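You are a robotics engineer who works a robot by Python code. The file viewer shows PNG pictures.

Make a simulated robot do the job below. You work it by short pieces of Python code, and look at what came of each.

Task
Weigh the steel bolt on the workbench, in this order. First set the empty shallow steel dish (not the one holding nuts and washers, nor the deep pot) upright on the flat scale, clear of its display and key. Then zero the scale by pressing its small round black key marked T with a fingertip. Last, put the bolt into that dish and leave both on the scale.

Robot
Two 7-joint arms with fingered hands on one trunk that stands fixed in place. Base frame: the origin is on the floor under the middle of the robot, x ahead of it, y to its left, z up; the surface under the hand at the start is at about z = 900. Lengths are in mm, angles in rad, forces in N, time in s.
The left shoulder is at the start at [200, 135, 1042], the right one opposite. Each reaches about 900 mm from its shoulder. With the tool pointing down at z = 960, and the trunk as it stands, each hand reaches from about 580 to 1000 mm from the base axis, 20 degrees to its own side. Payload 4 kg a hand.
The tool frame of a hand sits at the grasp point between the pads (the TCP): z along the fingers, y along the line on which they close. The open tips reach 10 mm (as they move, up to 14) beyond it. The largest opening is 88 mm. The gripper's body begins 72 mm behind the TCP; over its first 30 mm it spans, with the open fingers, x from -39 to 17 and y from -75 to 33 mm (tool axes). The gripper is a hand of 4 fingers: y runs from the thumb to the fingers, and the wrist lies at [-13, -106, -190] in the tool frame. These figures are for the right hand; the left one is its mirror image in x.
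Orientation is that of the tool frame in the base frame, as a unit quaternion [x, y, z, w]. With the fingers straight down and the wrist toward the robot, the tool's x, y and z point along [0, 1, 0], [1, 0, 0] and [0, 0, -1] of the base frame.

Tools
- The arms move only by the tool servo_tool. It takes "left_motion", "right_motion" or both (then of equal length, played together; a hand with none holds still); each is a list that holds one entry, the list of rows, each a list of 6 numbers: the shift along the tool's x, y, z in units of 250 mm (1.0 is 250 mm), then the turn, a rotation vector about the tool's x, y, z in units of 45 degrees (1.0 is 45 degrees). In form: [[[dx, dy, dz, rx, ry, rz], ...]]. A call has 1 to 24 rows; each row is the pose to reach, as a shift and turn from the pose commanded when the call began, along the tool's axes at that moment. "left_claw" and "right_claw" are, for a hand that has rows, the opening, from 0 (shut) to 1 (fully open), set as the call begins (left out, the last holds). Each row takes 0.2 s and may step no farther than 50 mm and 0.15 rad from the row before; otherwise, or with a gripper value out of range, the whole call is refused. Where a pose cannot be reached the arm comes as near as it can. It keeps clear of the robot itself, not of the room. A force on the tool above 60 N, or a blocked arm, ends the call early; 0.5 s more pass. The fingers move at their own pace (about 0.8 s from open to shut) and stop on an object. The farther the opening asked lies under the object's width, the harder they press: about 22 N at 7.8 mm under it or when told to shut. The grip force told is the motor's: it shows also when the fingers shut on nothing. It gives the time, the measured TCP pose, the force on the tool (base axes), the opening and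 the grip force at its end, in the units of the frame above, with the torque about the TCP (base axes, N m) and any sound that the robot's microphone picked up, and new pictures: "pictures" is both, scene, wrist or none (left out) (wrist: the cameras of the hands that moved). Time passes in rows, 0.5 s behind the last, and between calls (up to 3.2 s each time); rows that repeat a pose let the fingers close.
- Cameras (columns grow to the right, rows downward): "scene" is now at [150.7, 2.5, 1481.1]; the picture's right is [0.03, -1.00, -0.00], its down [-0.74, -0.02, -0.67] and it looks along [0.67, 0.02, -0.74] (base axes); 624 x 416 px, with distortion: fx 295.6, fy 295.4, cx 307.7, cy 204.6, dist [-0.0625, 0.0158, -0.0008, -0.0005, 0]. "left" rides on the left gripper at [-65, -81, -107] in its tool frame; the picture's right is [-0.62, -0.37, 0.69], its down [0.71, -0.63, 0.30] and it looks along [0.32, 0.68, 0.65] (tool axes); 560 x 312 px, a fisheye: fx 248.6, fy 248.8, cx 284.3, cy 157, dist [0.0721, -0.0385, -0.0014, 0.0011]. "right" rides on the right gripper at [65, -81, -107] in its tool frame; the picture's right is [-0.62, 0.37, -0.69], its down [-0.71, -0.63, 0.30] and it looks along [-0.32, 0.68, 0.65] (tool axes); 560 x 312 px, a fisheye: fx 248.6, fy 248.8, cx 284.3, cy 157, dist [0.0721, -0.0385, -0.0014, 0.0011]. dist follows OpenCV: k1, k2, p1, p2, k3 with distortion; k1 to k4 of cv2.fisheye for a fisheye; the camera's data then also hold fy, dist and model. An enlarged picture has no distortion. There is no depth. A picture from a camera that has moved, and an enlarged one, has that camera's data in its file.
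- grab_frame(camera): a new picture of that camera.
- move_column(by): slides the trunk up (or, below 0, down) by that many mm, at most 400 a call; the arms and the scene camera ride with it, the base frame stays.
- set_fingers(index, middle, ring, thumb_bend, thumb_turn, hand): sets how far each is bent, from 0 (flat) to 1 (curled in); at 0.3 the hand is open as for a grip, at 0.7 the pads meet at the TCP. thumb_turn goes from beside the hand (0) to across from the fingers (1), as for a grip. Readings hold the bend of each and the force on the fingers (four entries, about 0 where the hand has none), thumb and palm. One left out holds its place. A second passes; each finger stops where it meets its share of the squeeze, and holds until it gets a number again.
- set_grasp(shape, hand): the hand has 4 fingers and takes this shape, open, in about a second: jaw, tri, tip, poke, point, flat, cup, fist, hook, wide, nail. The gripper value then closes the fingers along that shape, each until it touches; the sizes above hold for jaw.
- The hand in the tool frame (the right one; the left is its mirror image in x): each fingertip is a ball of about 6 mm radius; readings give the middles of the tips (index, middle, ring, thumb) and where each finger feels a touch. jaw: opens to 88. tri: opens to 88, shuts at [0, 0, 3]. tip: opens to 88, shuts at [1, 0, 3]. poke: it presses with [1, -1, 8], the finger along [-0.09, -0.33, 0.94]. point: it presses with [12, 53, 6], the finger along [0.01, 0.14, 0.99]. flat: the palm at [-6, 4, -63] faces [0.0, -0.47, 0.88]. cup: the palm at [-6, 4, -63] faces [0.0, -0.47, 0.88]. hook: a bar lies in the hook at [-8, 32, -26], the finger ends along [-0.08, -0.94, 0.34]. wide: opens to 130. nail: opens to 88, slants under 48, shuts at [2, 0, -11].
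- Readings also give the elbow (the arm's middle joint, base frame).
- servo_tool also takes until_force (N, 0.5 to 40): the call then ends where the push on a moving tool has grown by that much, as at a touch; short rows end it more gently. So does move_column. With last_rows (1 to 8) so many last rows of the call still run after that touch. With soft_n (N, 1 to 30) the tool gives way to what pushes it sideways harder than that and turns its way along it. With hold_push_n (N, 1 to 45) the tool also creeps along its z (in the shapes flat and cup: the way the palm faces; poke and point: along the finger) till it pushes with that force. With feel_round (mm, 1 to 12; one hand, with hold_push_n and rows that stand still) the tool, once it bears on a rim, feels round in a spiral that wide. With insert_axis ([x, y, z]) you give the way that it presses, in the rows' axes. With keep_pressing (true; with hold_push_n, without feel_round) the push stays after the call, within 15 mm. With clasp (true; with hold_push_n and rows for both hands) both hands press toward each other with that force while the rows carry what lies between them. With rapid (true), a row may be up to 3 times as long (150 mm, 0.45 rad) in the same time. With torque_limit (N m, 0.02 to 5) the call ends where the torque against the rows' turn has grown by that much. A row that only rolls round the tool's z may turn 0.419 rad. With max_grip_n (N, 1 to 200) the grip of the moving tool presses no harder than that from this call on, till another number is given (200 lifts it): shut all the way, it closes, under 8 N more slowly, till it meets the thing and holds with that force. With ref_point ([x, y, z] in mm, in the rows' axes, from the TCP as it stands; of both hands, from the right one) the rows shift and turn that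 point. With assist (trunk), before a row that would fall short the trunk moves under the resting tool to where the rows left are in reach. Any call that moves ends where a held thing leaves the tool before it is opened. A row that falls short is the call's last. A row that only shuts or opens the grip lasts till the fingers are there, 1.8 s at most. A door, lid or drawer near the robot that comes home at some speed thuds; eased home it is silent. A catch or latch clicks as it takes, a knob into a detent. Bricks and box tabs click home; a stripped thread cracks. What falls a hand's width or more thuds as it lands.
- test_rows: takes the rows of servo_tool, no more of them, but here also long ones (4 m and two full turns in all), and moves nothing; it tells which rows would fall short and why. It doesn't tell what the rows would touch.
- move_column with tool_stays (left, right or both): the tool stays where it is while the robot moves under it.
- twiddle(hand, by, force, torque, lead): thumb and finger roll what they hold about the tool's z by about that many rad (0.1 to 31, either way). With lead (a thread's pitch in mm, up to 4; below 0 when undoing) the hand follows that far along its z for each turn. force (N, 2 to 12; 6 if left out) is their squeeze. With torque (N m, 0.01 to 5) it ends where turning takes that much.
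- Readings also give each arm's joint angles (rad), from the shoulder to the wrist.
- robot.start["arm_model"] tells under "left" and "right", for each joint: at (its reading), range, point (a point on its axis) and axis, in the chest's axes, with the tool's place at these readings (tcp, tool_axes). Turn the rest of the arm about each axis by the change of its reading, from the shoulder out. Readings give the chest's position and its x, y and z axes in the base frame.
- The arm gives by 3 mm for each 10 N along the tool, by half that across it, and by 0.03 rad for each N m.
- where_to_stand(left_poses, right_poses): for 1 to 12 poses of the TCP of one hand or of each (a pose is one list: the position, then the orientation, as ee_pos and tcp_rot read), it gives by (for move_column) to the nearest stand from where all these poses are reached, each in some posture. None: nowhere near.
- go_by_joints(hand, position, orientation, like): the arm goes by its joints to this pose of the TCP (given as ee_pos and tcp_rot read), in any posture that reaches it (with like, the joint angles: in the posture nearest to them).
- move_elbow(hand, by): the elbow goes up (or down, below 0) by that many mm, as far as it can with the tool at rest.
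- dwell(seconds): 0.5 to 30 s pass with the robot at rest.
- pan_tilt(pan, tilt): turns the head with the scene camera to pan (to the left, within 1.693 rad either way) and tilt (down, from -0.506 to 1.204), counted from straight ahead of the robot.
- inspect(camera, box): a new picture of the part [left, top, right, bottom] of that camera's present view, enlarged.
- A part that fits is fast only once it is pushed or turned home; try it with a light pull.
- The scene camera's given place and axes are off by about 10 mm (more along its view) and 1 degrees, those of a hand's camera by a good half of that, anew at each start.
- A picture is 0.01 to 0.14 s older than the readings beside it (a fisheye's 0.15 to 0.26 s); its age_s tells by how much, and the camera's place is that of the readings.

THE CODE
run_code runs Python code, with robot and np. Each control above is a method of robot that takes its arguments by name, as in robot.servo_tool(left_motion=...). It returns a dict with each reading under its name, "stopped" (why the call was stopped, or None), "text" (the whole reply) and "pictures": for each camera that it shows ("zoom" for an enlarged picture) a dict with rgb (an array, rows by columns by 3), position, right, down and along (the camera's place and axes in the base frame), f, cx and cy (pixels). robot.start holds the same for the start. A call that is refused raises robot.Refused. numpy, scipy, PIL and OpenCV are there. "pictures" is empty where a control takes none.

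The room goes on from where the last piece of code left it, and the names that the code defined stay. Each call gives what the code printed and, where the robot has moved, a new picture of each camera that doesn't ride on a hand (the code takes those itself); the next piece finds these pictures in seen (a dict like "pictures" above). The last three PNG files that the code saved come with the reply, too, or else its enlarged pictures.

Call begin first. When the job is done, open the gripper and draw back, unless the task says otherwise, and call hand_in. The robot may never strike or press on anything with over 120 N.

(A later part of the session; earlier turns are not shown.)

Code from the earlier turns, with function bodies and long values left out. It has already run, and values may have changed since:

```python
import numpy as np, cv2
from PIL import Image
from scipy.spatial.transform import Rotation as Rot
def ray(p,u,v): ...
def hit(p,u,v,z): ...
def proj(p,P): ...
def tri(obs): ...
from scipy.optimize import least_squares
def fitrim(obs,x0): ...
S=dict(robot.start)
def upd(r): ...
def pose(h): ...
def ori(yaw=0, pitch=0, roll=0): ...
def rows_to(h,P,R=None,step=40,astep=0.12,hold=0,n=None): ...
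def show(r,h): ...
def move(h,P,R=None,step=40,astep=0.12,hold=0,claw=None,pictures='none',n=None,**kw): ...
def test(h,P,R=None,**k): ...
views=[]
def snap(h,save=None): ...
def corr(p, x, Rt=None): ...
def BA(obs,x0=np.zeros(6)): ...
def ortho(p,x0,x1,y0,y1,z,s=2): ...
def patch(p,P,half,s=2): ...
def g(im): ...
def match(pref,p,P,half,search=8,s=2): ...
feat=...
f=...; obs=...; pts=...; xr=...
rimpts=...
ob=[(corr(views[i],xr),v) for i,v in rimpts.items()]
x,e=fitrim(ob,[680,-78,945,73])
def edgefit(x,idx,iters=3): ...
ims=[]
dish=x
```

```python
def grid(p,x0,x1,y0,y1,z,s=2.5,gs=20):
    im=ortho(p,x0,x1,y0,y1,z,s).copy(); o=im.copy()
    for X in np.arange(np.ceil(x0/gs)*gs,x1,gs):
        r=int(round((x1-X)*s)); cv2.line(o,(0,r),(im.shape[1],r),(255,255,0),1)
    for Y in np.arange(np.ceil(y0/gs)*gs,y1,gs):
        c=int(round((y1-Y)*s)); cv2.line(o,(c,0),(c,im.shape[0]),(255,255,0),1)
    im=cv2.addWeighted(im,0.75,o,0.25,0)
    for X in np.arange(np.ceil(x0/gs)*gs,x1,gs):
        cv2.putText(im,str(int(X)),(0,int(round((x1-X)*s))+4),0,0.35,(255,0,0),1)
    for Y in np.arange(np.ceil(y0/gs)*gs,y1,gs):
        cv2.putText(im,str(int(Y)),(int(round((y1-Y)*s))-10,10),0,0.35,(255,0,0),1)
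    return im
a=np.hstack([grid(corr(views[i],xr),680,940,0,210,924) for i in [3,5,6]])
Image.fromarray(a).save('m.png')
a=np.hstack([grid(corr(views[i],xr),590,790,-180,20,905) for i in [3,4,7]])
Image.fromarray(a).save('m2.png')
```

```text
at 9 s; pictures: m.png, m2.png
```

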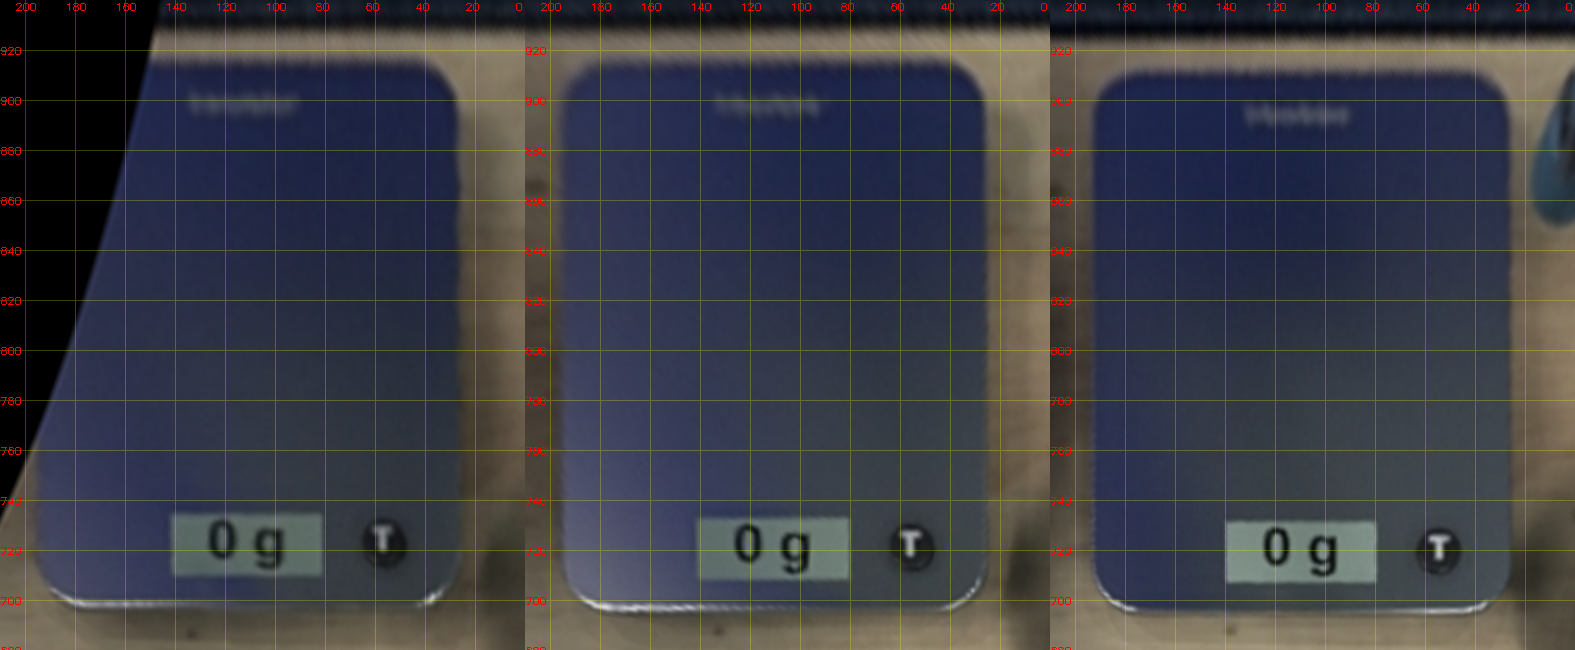

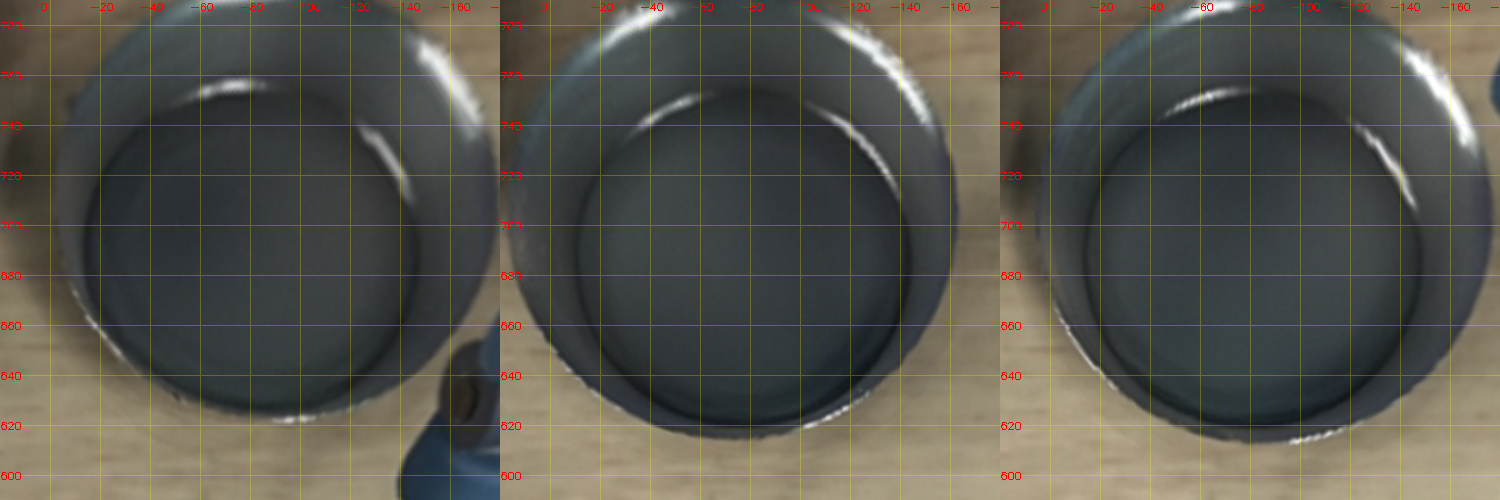

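```python
Rg=ori(0,16)
G=np.array([611.5,-78.5,927]); zt=Rg.apply([0,0,1])
print(robot.where_to_stand(right_poses=[list(map(float,G))+list(map(float,Rg.as_quat())),[757,110,950]+list(map(float,Rg.as_quat()))])['text'])
print(test('right',G-zt*50,Rg))
r=move('right',G-zt*50,Rg,step=25,hold=2,claw=0.45)
print(S['right_fingertips'],S['right_elbow'],S['right_joint angles'])
p=snap('right','a.png')
zz=robot.inspect(camera='right',box=[160,100,360,300])['pictures']['zoom']; Image.fromarray(zz['rgb']).save('b.png')
zz2=robot.inspect(camera='left',box=[440,0,560,120])['pictures']['zoom']; Image.fromarray(zz2['rgb']).save('c.png')
```

```text
by: -100.0
right hand would fall short: row 5 (row 5: joint 4 at its end (1 is at the shoulder); short by 4.0 mm and 0.035 rad; the last pose is in reach with the trunk moved by -50.0 mm; with assist the robot looks for a place from which the rows are in reach)
right fingertips at the last pose, as now bent (base frame): [[647.0, -72.0, 987.0], [648.0, -86.0, 986.0], [647.0, -100.0, 989.0], [551.0, -77.0, 961.0]]
t 10.8 stop None pos [600.3 -78.3 977.2] z [0.254, 0.001, -0.967] F [0.4, 0.3, 0.6] T [0.01, -0.02, 0.02] open 36.8 grip 0.1 ff [0.0, 0.1, 0.1, 0.0, 0.0, 0.0]
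  >> right hand out of reach, approached as far as the arm can: row 5 (row 5: joint 4 at its end (1 is at the shoulder); short by 3.0 mm and 0.017 rad)
[[5.6, 23.4, 4.3], [-9.8, 25.3, 2.6], [-23.0, 25.9, 0.2], [0.1, -22.9, 1.9]] [262.6, -88.1, 1395.3] [-1.038, 0.134, -0.906, 2.56, 0.115, -0.396, 0.066]
at 11 s; pictures: scene, a.png, b.png, c.png
```

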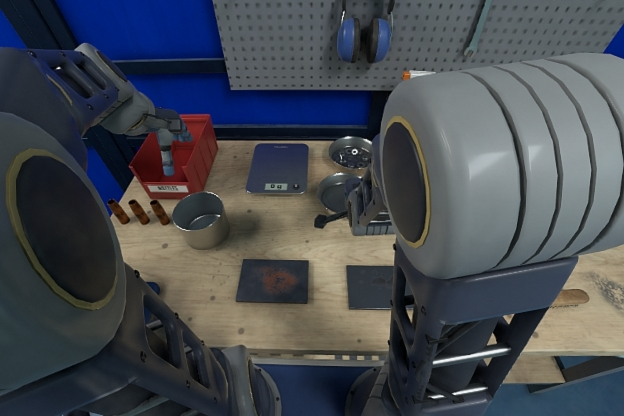

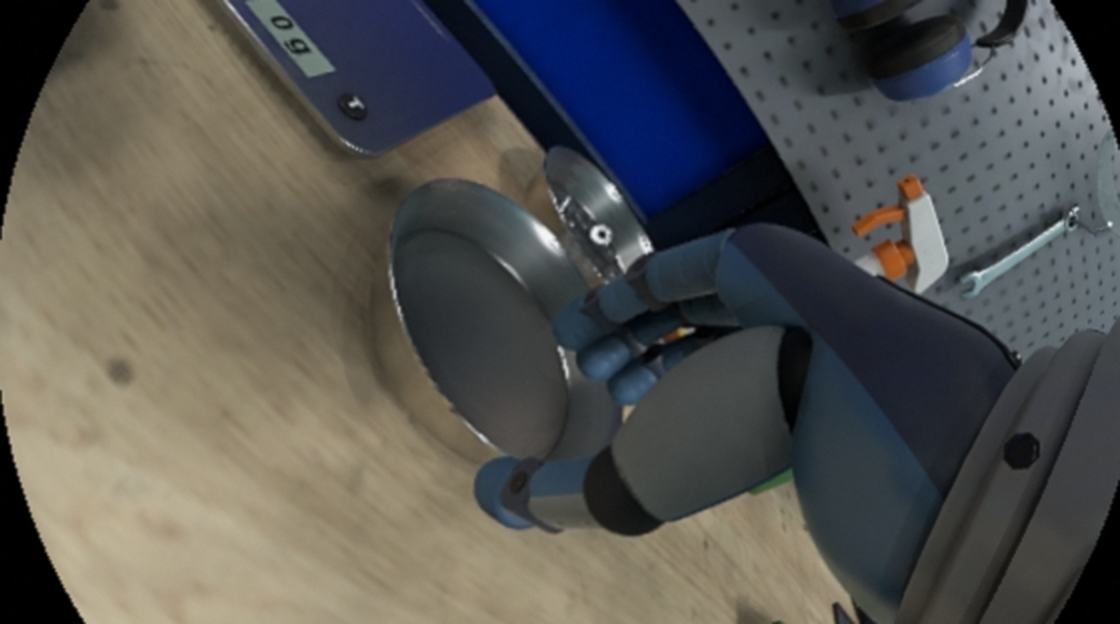

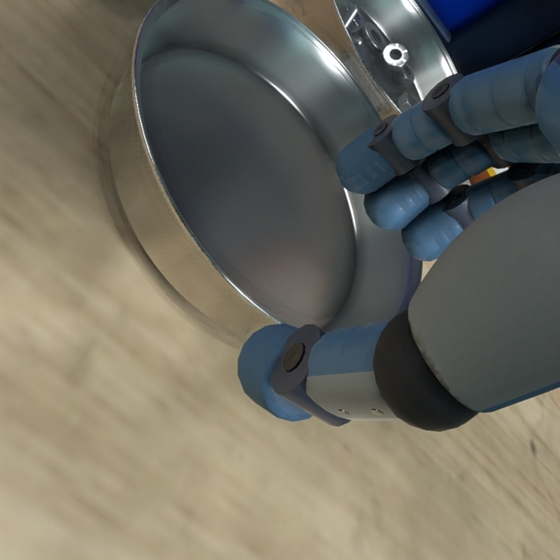

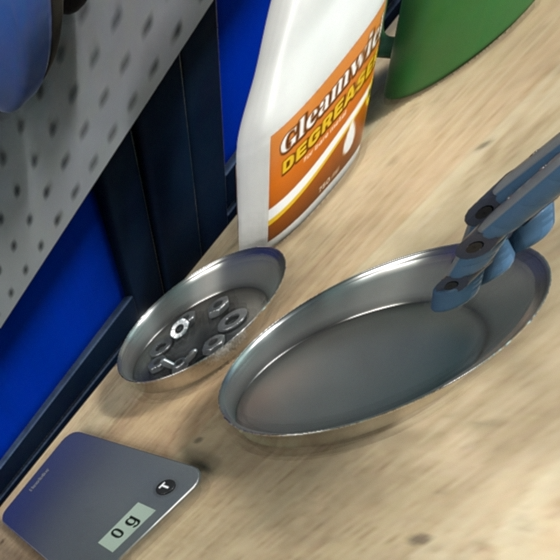

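```python
r=upd(robot.move_column(by=-80,tool_stays='both')); show(r,'right'); show(r,'left')
print(S['chest position'],S['right_joint angles'],S['right_elbow'])
r=move('right',G-zt*45,Rg,step=25,hold=2)
print(test('right',G,Rg))
p=snap('right')
zz=robot.inspect(camera='right',box=[160,100,360,300])['pictures']['zoom']
def overlay(p,Ps,col=(255,0,0),im=None):
    im=p['rgb'].copy() if im is None else im
    for u,v in proj(p,Ps):
        if np.isfinite(u) and abs(u)<5000 and abs(v)<5000: cv2.circle(im,(int(round(u)),int(round(v))),1,col,-1)
    return im
def circ(c,r,n=48):
    th=np.linspace(0,2*np.pi,n,endpoint=False); return np.stack([c[0]+r*np.cos(th),c[1]+r*np.sin(th),c[2]+0*th],1)
def tips(h):
    p,R=pose(h); return p+R.apply(np.array(S[h+'_fingertips']))
q=corr(zz,xr)
im=overlay(q,circ(dish[:3],dish[3])); im=overlay(q,circ([dish[0],dish[1],902],63),(0,255,0),im); im=overlay(q,tips('right'),(255,255,0),im)
Image.fromarray(im).resize((1120,1120)).save('b.png')
```

```text
t 13.1 stop None pos [600.5 -79.  977.7] z [0.259, 0.001, -0.966] F [-0.1, 0.0, -0.6] T [0.01, 0.0, -0.01] open 40.0 grip 0.1 ff [0.0, 0.1, 0.0, 0.0, 0.1, 0.0]
t 13.1 stop None pos [ 584.1  263.6 1143.5] z [-0.001, 0.001, -1.0] F [0.0, 0.5, -0.2] T [0.03, 0.02, -0.01] open 88.0 grip 0.1 ff [0.0, 0.1, 0.0, 0.1, 0.0, 0.0]
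[201.0, 0.5, 962.3] [-0.956, -0.166, -0.712, 2.443, 1.253, -0.281, -1.168] [200.9, -174.8, 1322.8]
t 13.7 stop None pos [599.6 -78.7 970.5] z [0.276, 0.003, -0.961] F [0.0, 0.4, -0.3] T [0.01, 0.0, 0.03] open 40.0 grip 0.0 ff [0.0, 0.2, 0.0, 0.1, 0.0, 0.0]
every row is in reach
right fingertips at the last pose, as now bent (base frame): [[636.0, -73.0, 931.0], [636.0, -87.0, 931.0], [637.0, -101.0, 934.0], [586.0, -78.0, 917.0]]
at 14 s; pictures: scene, b.png
```

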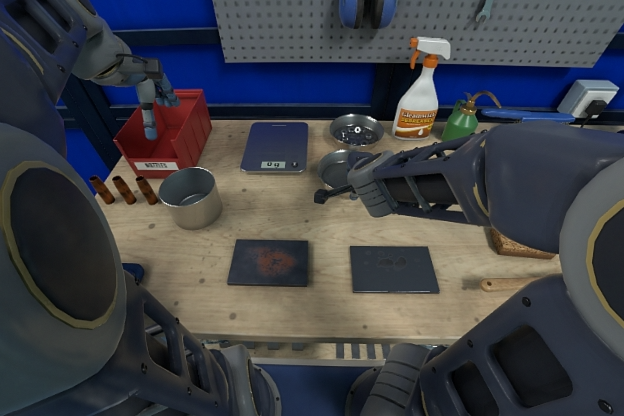

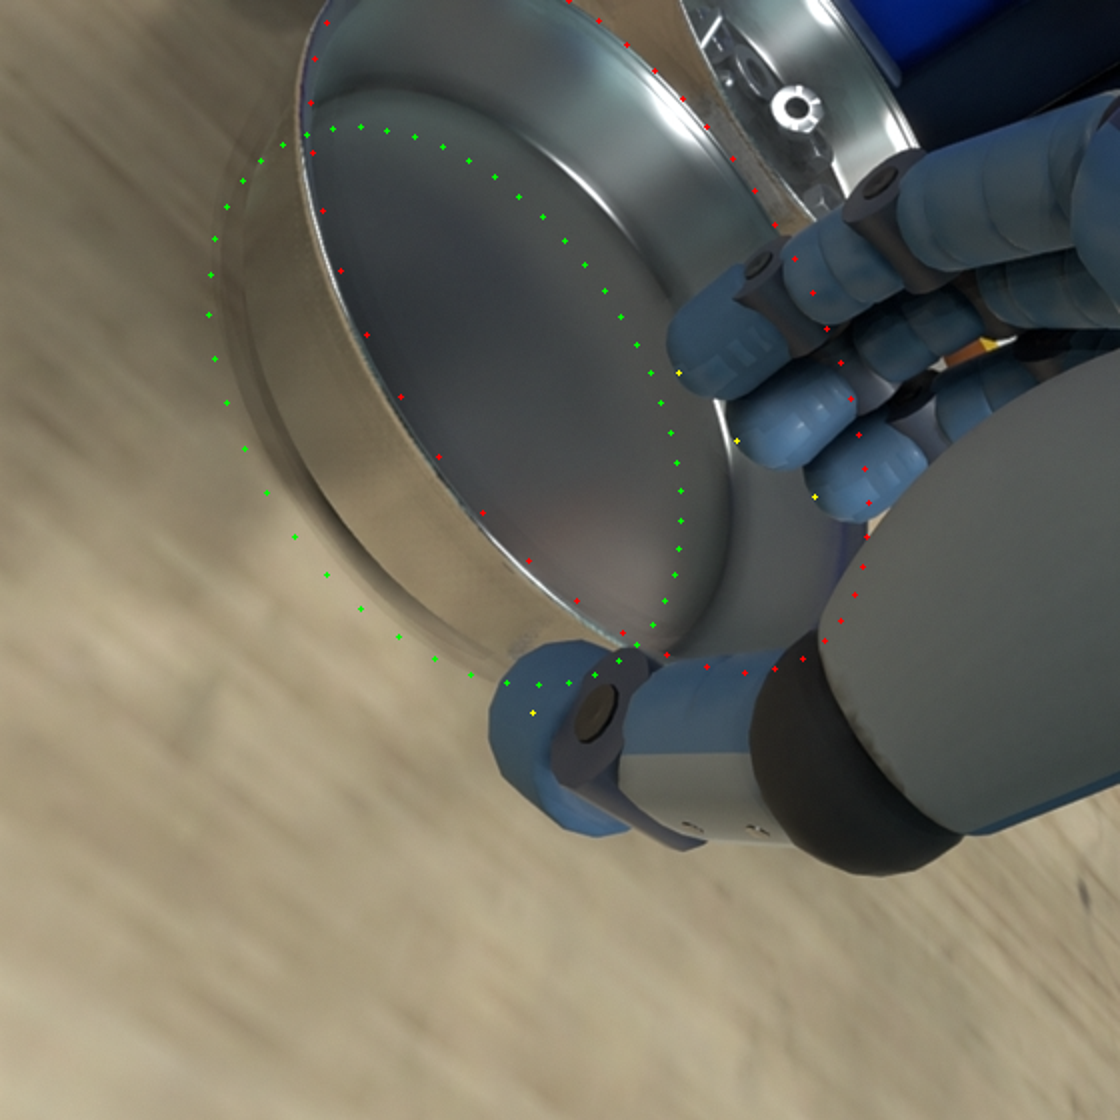

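```python
G=np.array([610.5,-78.5,928])
r=move('right',G,Rg,step=8,hold=1,until_force=3)
zz=robot.inspect(camera='right',box=[160,100,360,300])['pictures']['zoom']
q=corr(zz,xr)
im=overlay(q,circ(dish[:3],dish[3])); im=overlay(q,tips('right'),(255,255,0),im)
Image.fromarray(im).resize((1120,1120)).save('b.png')
zz2=robot.inspect(camera='left',box=[460,0,560,100])['pictures']['zoom']; Image.fromarray(zz2['rgb']).save('c.png')
```

```text
t 16.0 stop None pos [611.8 -77.9 929.2] z [0.274, -0.003, -0.962] F [0.1, 0.7, 1.0] T [-0.04, 0.02, -0.01] open 40.0 grip 0.1 ff [0.0, 0.0, 0.0, 0.0, 0.0, 0.0]
at 16 s; pictures: scene, b.png, c.png
```

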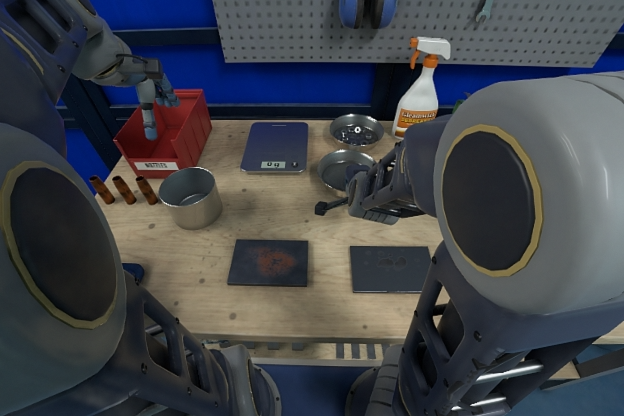

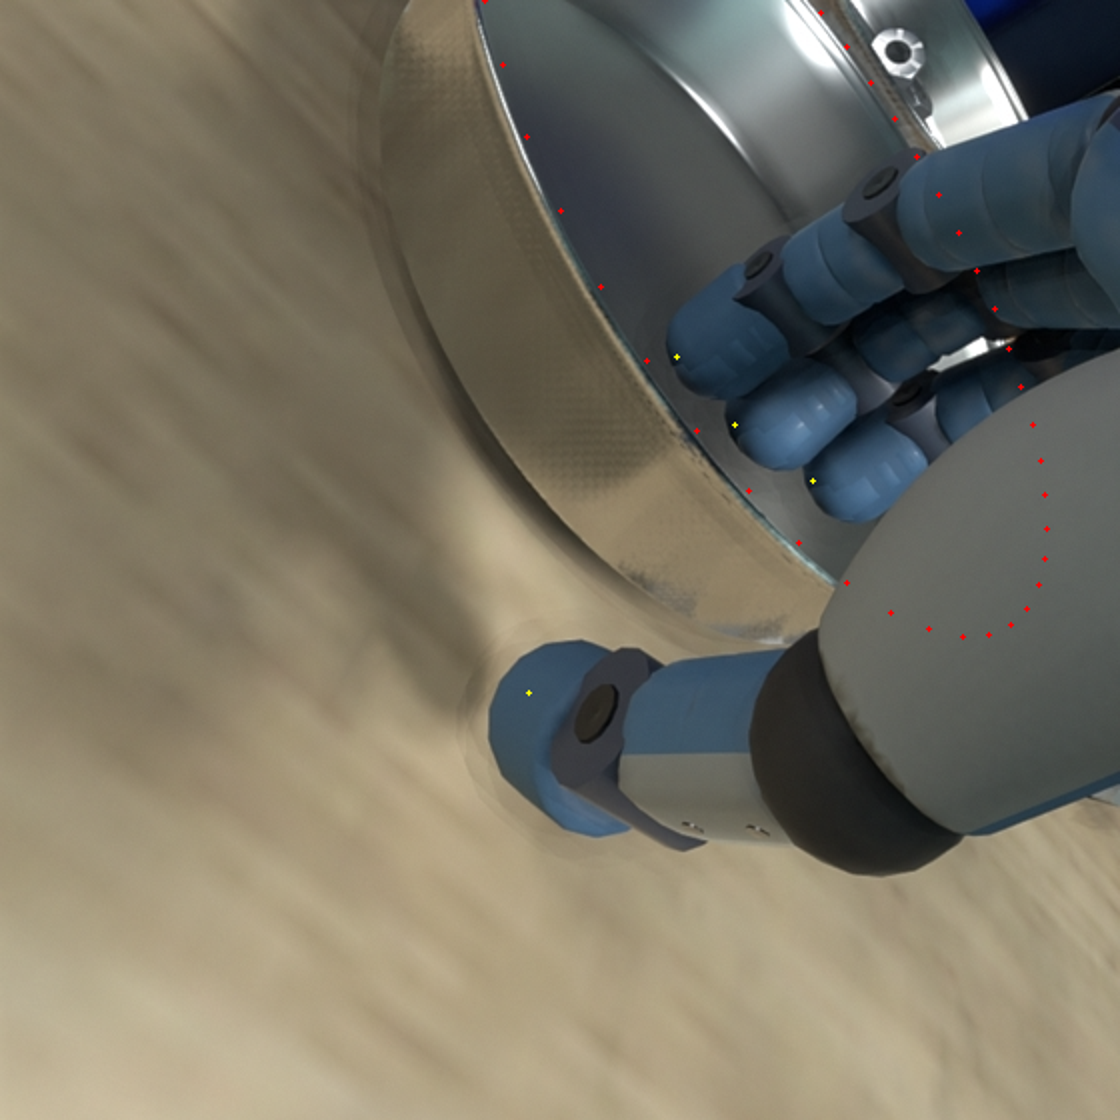

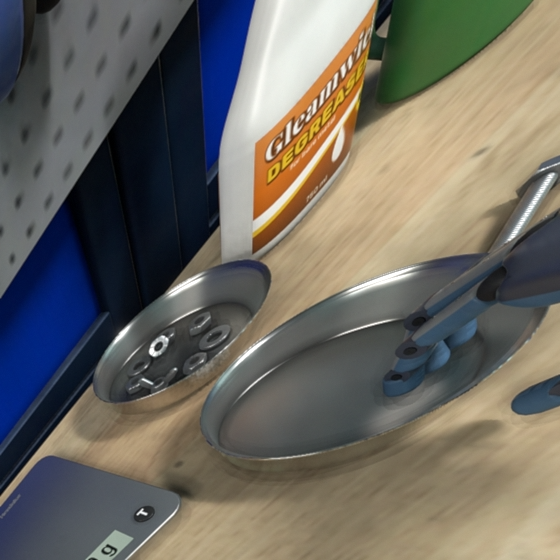

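```python
def grip(h,claw,n=3,**kw):
    r=upd(robot.servo_tool(**{h+'_motion':[[[0.]*6]*n],h+'_claw':claw,'pictures':'none',**kw})); show(r,h); print('  tips',S[h+'_fingertips'],'meanF',r.get(h+'_mean force')); return r
r=grip('right',0.15)
r=grip('right',0.0,n=5)
print(r['text'])
def look(name='b.png',box=[160,100,360,300],h='right',sz=900):
    zz=robot.inspect(camera=h,box=box)['pictures']['zoom']; zz['tcp']=pose(h)
    im=Image.fromarray(zz['rgb']); im.resize((sz,int(sz*im.size[1]/im.size[0])),Image.LANCZOS).save(name); return zz
zg=look(box=[160,20,420,280])
zz2=look('c.png',[460,0,560,100],'left')
```

```text
t 17.8 stop None pos [611.8 -77.9 929.3] z [0.274, -0.003, -0.962] F [-0.2, 0.0, 0.9] T [0.02, -0.02, 0.0] open 12.9 grip 0.0 ff [0.0, 0.0, 0.0, 0.0, 0.0, 0.0]
  tips [[5.1, 11.2, 3.7], [-9.8, 12.8, 2.9], [-22.4, 12.6, 0.7], [-0.3, -13.8, 3.0]] meanF [-0.01, 0.04, -0.15]
t 19.7 stop None pos [611.5 -77.8 929.3] z [0.277, -0.005, -0.961] F [-0.3, 1.0, -0.3] T [-0.07, -0.05, 0.05] open 0.1 grip 21.5 ff [10.9, 7.7, 2.2, 0.0, 20.0, 0.0]
  tips [[3.7, 3.9, 2.7], [-8.7, 6.6, 3.9], [-22.9, 9.3, 0.2], [0.4, -5.1, 2.6]] meanF [0.59, 0.46, 0.53]
time_s: 19.7
left_ee_pos: [581.4, 263.2, 1144.1]
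left_tcp_rot: [0.707, 0.707, 0.0, -0.001]
left_wrist_force: [0.6, 0.0, 0.0]
left_mean force: [-0.01, 0.18, -0.02]
left_wrist_torque: [0.01, 0.0, 0.01]
left_opening: 88.0
left_grip_force: 0.1
left_shape: jaw
left_bend: [0.3, 0.3, 0.3, 0.3, 0.97]
left_finger forces: [0.1, 0.0, 0.0, 0.0, 0.1, 0.0]
left_fingertips: [[-5.3, 48.8, 2.0], [8.6, 50.7, 3.3], [23.5, 50.2, -0.2], [-0.4, -50.3, 1.5]]
left_joint angles: [0.312, -0.14, -0.14, 1.792, 0.316, 0.918, -0.576]
left_elbow: [185.2, 138.0, 1327.2]
right_ee_pos: [611.5, -77.8, 929.3]
right_tcp_rot: [0.699, 0.702, 0.097, 0.101]
right_wrist_force: [-0.3, 1.0, -0.3]
right_mean force: [0.59, 0.46, 0.53]
right_wrist_torque: [-0.07, -0.05, 0.05]
right_opening: 0.1
right_grip_force: 21.5
right_shape: jaw
right_bend: [0.71, 0.69, 0.68, 0.7, 1.0]
right_finger forces: [10.9, 7.7, 2.2, 0.0, 20.0, 0.0]
right_fingertips: [[3.7, 3.9, 2.7], [-8.7, 6.6, 3.9], [-22.9, 9.3, 0.2], [0.4, -5.1, 2.6]]
right_touch: [[4.4, 1.2, 3.4], [-9.7, 2.8, 4.0], [-24.4, 5.0, 0.3], [1.2, -1.9, 2.3]]
right_joint angles: [-1.131, 0.035, -0.976, 2.508, 0.347, -0.319, -0.22]
right_elbow: [243.7, -117.6, 1321.9]
right joints allow a turn about the tool's z of: [0.0, 0.0]
trunk travel left (down, up): [-417.0, 353.0]
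chest position: [201.1, 0.5, 962.3]
chest axes: [[1.0, 0.0, -0.0011], [0.0, 1.0, -0.0001], [0.0011, 0.0001, 1.0]]
head pan, tilt: [0.03, 0.829]
at 20 s; pictures: scene, b.png, c.png
```

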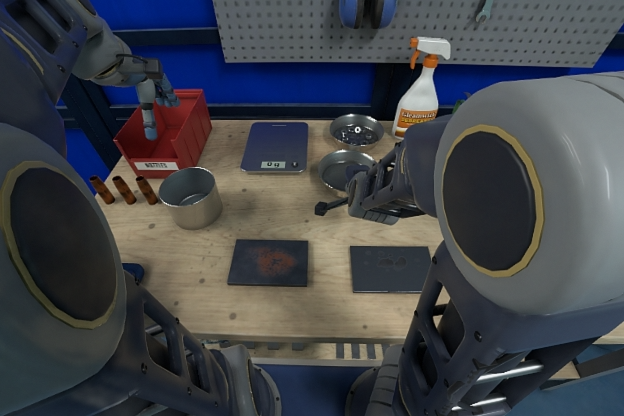

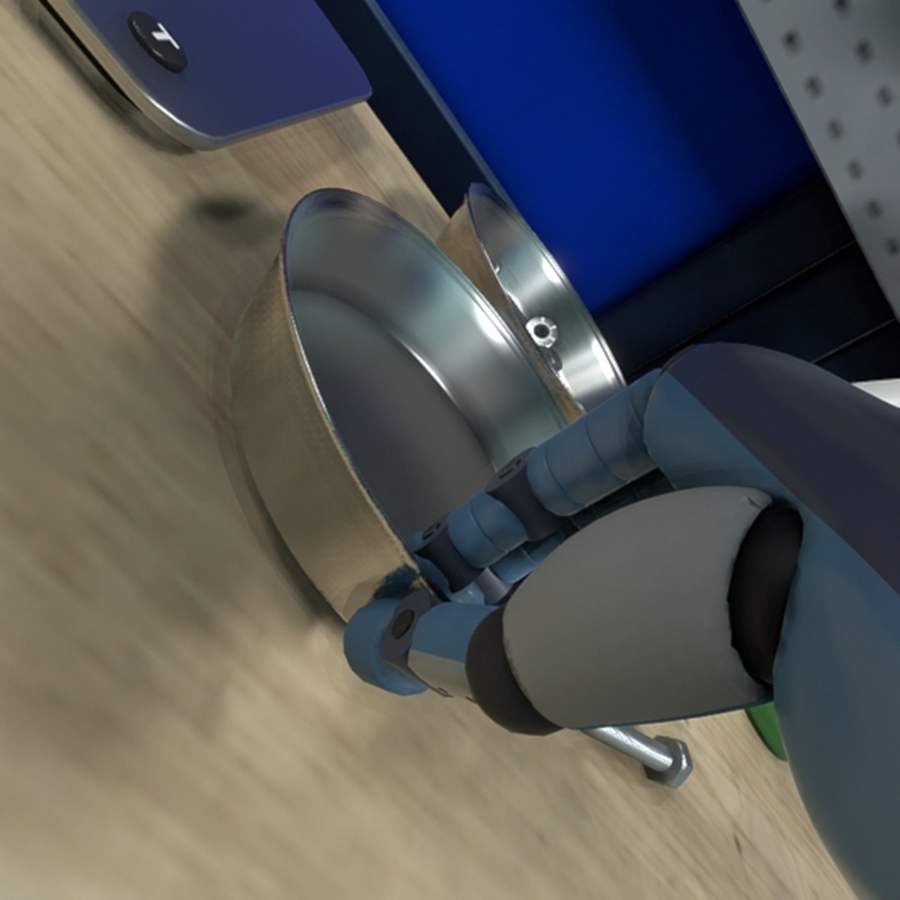

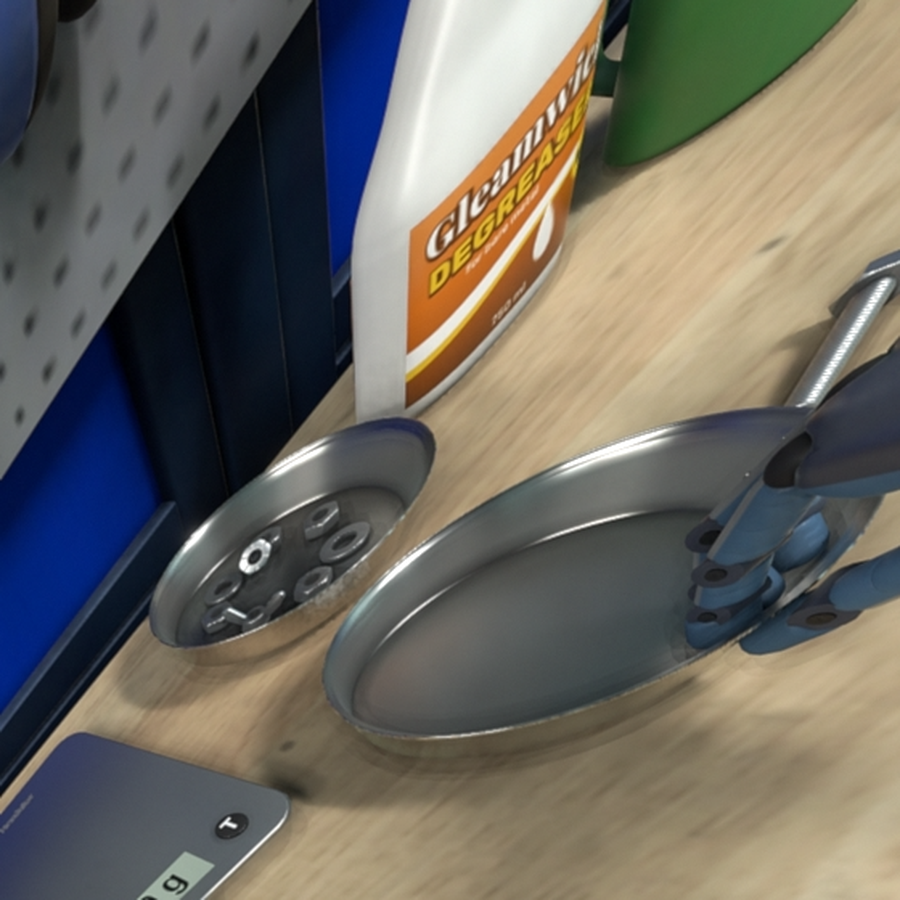

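```python
Pg,Rg_m=pose('right')
r=move('right',Pg+[0,0,15],Rg,step=4,hold=3); print(r.get('right_mean force'),S['right_fingertips'])
zg2=look(box=[160,20,420,280])
zz2=look('c.png',[460,0,560,100],'left')
Image.fromarray(np.hstack([zg['rgb'],zg2['rgb'],cv2.addWeighted(zg['rgb'],.5,zg2['rgb'],.5,0)])).save('b.png')
```

```text
t 21.3 stop None pos [608.9 -77.6 944.1] z [0.272, 0.003, -0.962] F [0.4, 0.2, -0.9] T [0.01, 0.0, 0.02] open 0.1 grip 21.4 ff [15.2, 8.2, 1.8, 0.0, 22.4, 0.0]
[0.54, 0.64, -1.01] [[6.1, 4.9, 2.3], [-11.7, 4.7, 3.0], [-22.8, 7.1, -0.3], [2.0, -4.0, 1.9]]
at 21 s; pictures: scene, c.png, b.png
```

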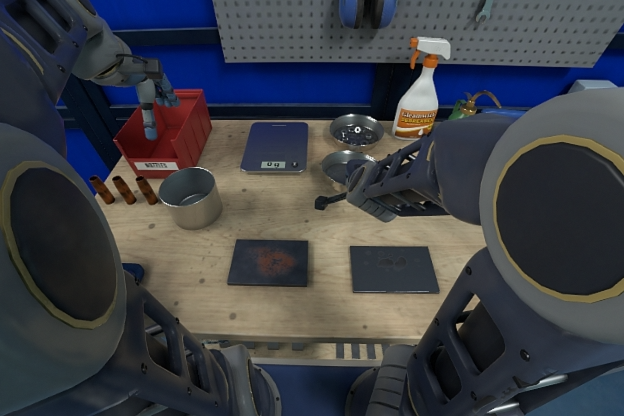

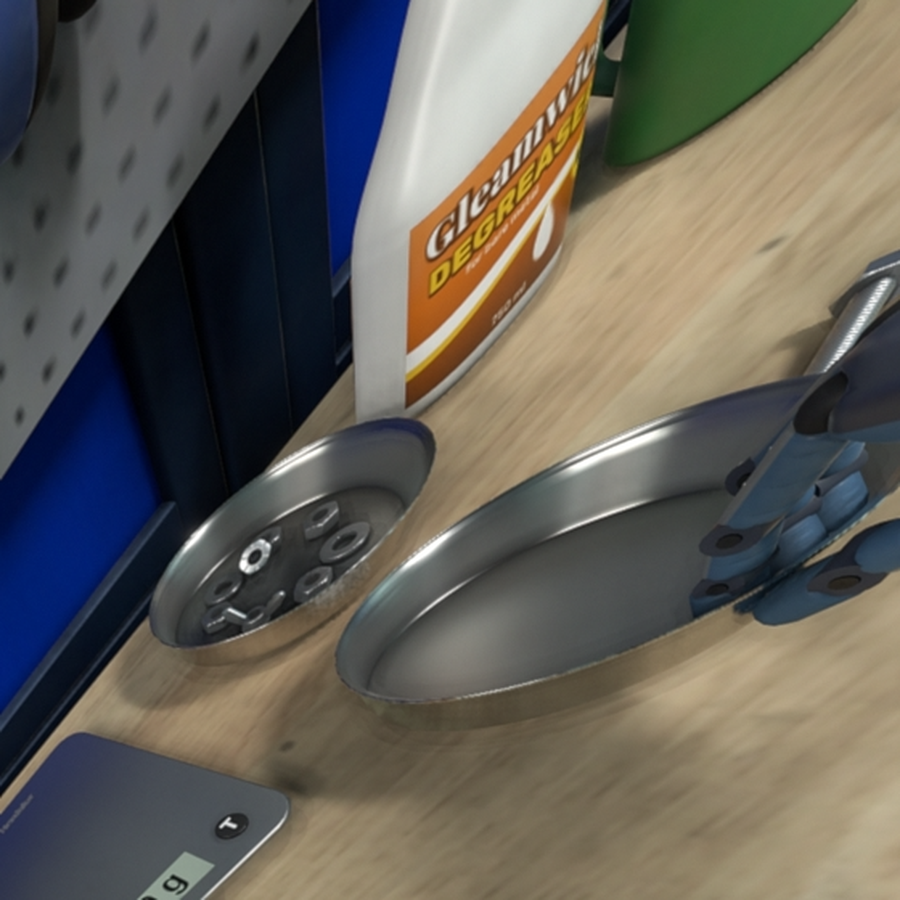

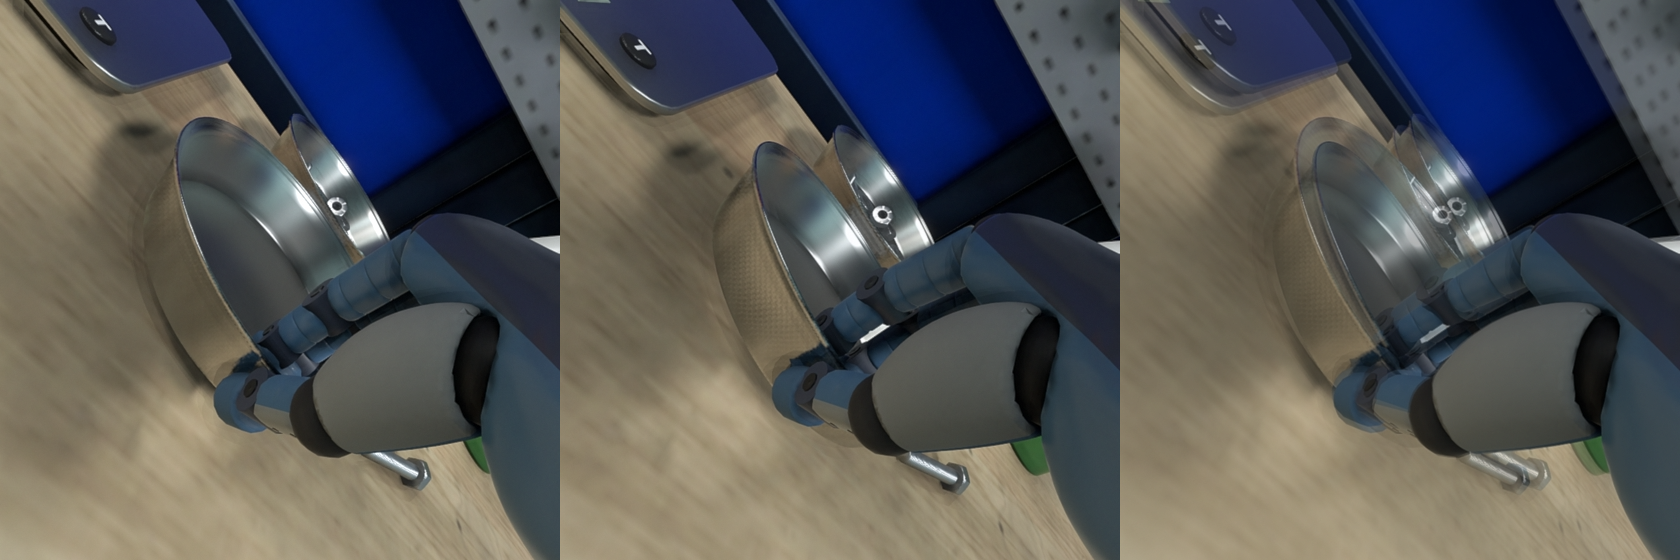

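```python
r=move('right',Pg+[0,0,35],Rg,step=4,hold=3); print(r.get('right_mean force'),S['right_fingertips'],S.get('right_touch'))
zg3=look(box=[160,20,420,280])
zl3=look('c.png',[460,0,560,100],'left')
Image.fromarray(np.hstack([zg2['rgb'],zg3['rgb'],cv2.addWeighted(zg2['rgb'],.5,zg3['rgb'],.5,0)])).save('b.png')
```

```text
t 23.2 stop None pos [613.2 -77.9 964.6] z [0.273, 0.004, -0.962] F [0.3, 0.4, -2.3] T [0.08, 0.09, 0.06] open 0.1 grip 22.6 ff [11.5, 8.4, 1.8, 0.0, 21.5, 0.0]
[-0.01, 0.42, -2.08] [[2.9, 6.2, 2.7], [-11.7, 4.7, 3.0], [-22.8, 7.1, -0.3], [0.4, -3.8, 2.2]] [[4.0, 3.0, 2.3], [-11.9, 3.0, 1.9], [-22.0, 3.9, -2.0], [0.0, -0.5, 2.7]]
at 23 s; pictures: scene, c.png, b.png
```

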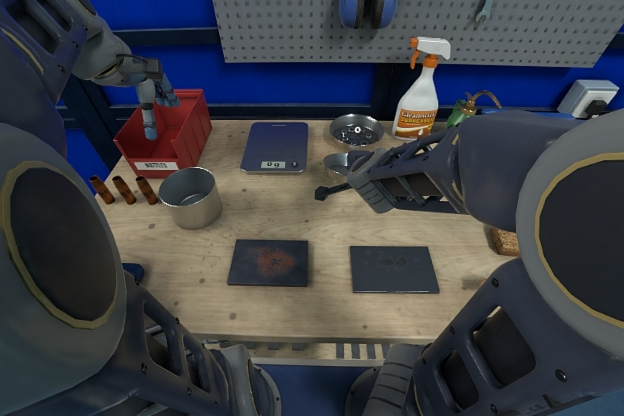

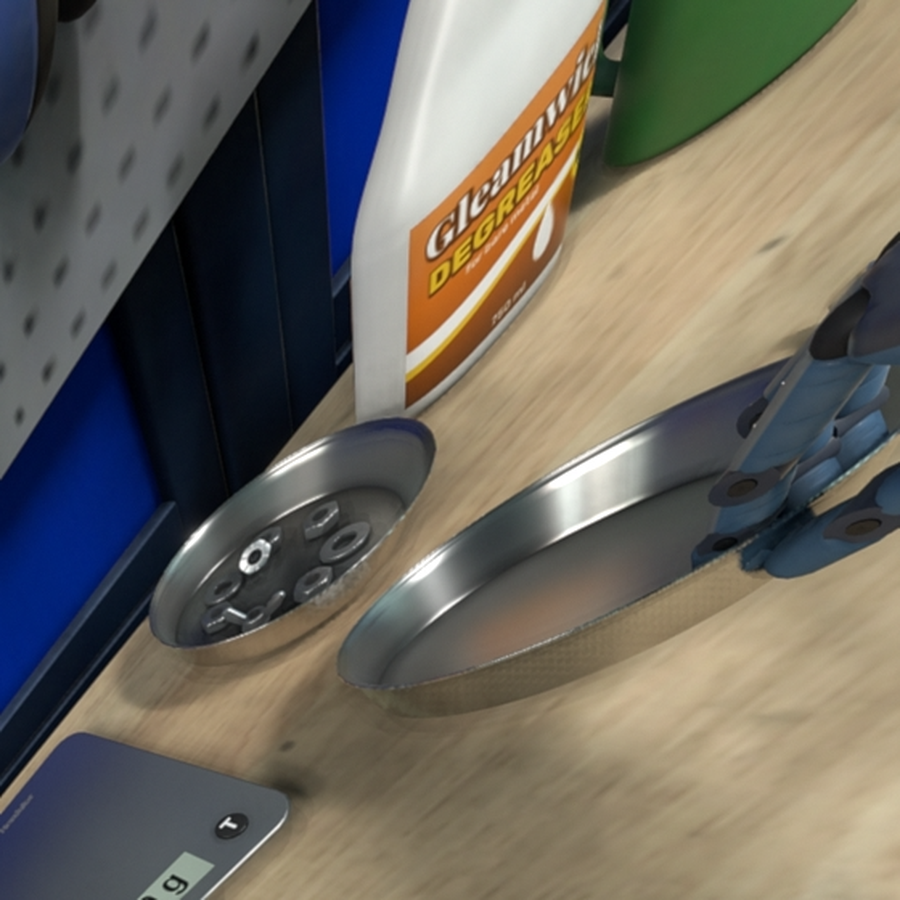

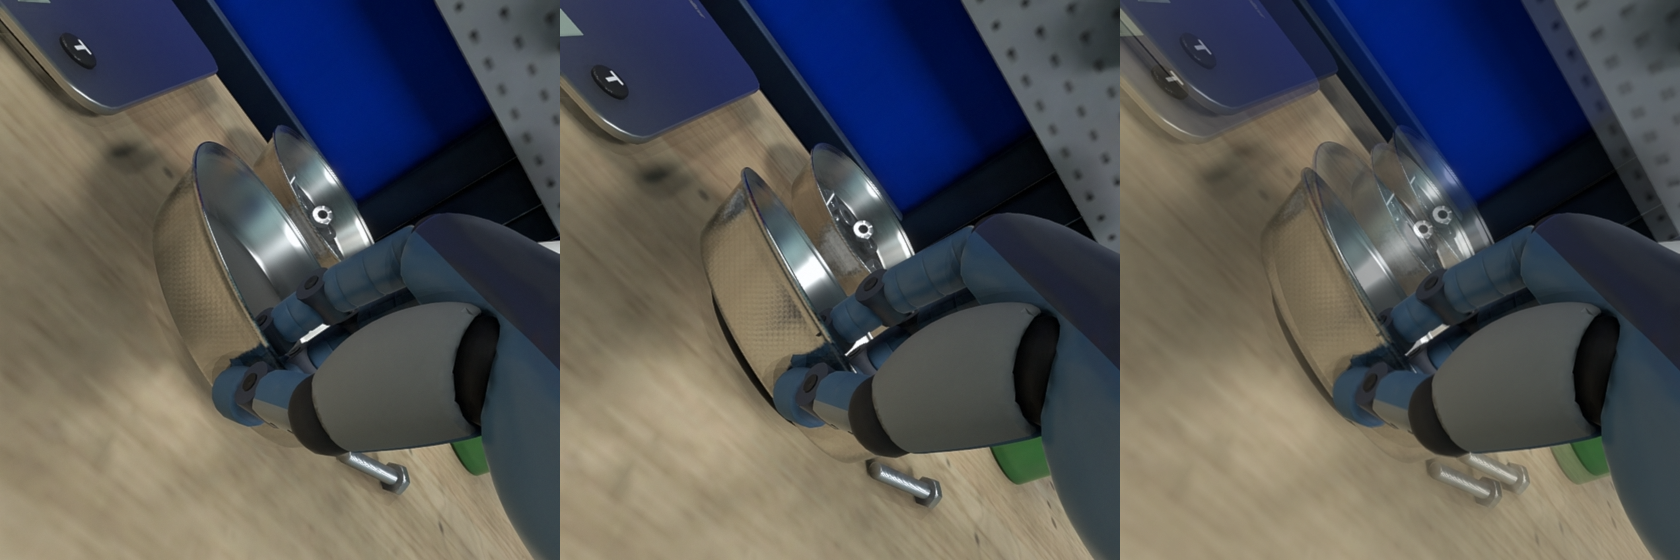

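```python
r=move('right',Pg+[0,0,47],Rg,step=4,hold=4); print(r.get('right_mean force'),S['right_fingertips'],S.get('right_touch'))
zg4=look(box=[160,20,420,280])
zl4=look('c.png',[460,0,560,100],'left')
Image.fromarray(np.hstack([zg3['rgb'],zg4['rgb'],cv2.addWeighted(zg3['rgb'],.5,zg4['rgb'],.5,0)])).save('b.png')
```

```text
t 25.1 stop None pos [611.1 -79.  974.5] z [0.277, -0.006, -0.961] F [-0.2, 0.2, -2.9] T [0.0, 0.14, -0.01] open 0.1 grip 21.5 ff [15.9, 9.6, 2.0, 0.0, 26.4, 0.1]
[-0.01, -0.12, -2.99] [[5.1, 6.3, 2.3], [-8.3, 4.9, 3.2], [-22.8, 7.1, -0.3], [0.4, -3.8, 2.2]] [[5.8, 3.5, 1.8], [-7.2, 2.7, 1.5], [-22.7, 2.4, -1.2], [0.1, -1.0, 2.4]]
at 25 s; pictures: scene, c.png, b.png
```

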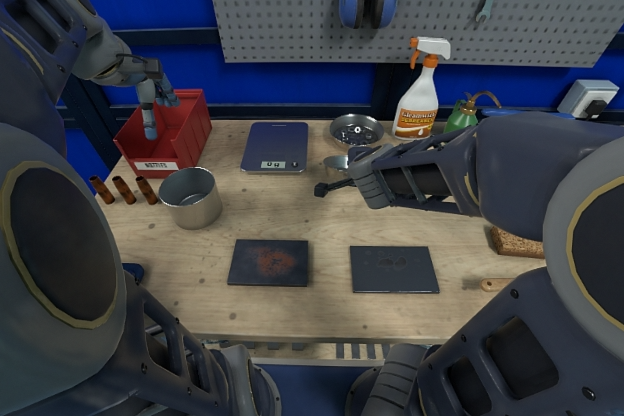

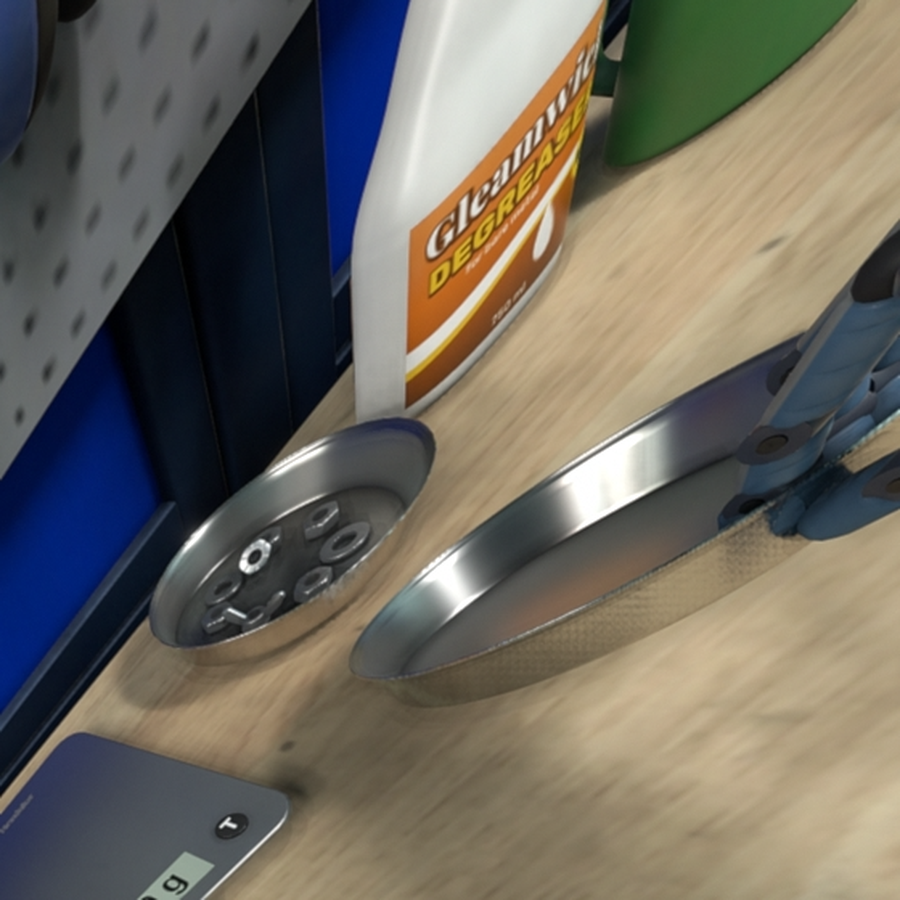

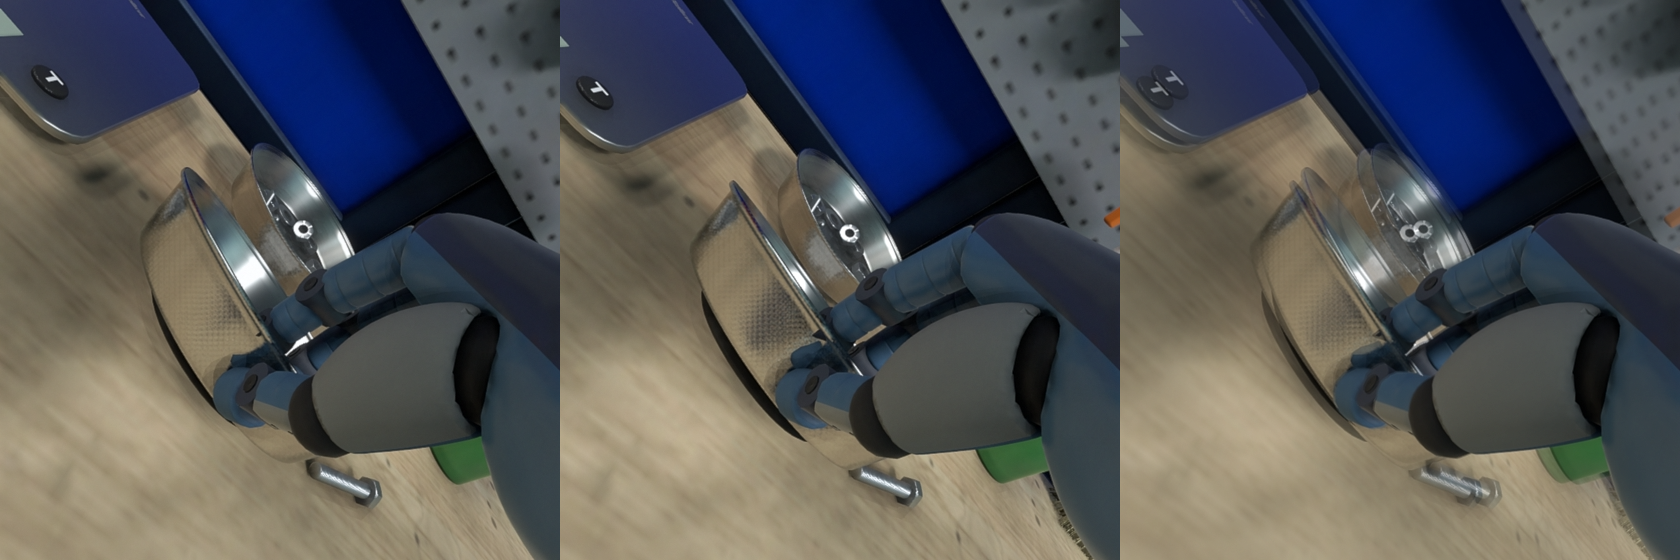

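```python
r=move('right',Pg+[0,0,55],Rg,step=3,hold=4); print(r.get('right_mean force'),S['right_fingertips'],S.get('right_touch'))
zg5=look(box=[160,20,420,280])
zl5=look('c.png',[460,0,560,100],'left')
Image.fromarray(np.hstack([zg4['rgb'],zg5['rgb'],cv2.addWeighted(zg4['rgb'],.5,zg5['rgb'],.5,0)])).save('b.png')
```

```text
t 27.0 stop None pos [612.6 -77.8 984. ] z [0.277, 0.0, -0.961] F [0.1, 0.8, -3.5] T [-0.01, 0.14, 0.0] open 0.1 grip 21.7 ff [16.5, 7.3, 3.1, 0.0, 24.3, 0.0]
[-0.05, 0.12, -3.08] [[4.4, 5.4, 2.2], [-8.6, 6.0, 5.2], [-22.8, 8.3, 0.3], [-2.7, -3.8, 1.8]] [[4.4, 2.8, 2.2], [-9.9, 3.1, 1.9], [-24.1, 5.2, -0.3], [-0.6, 0.0, 3.2]]
at 27 s; pictures: scene, c.png, b.png
```

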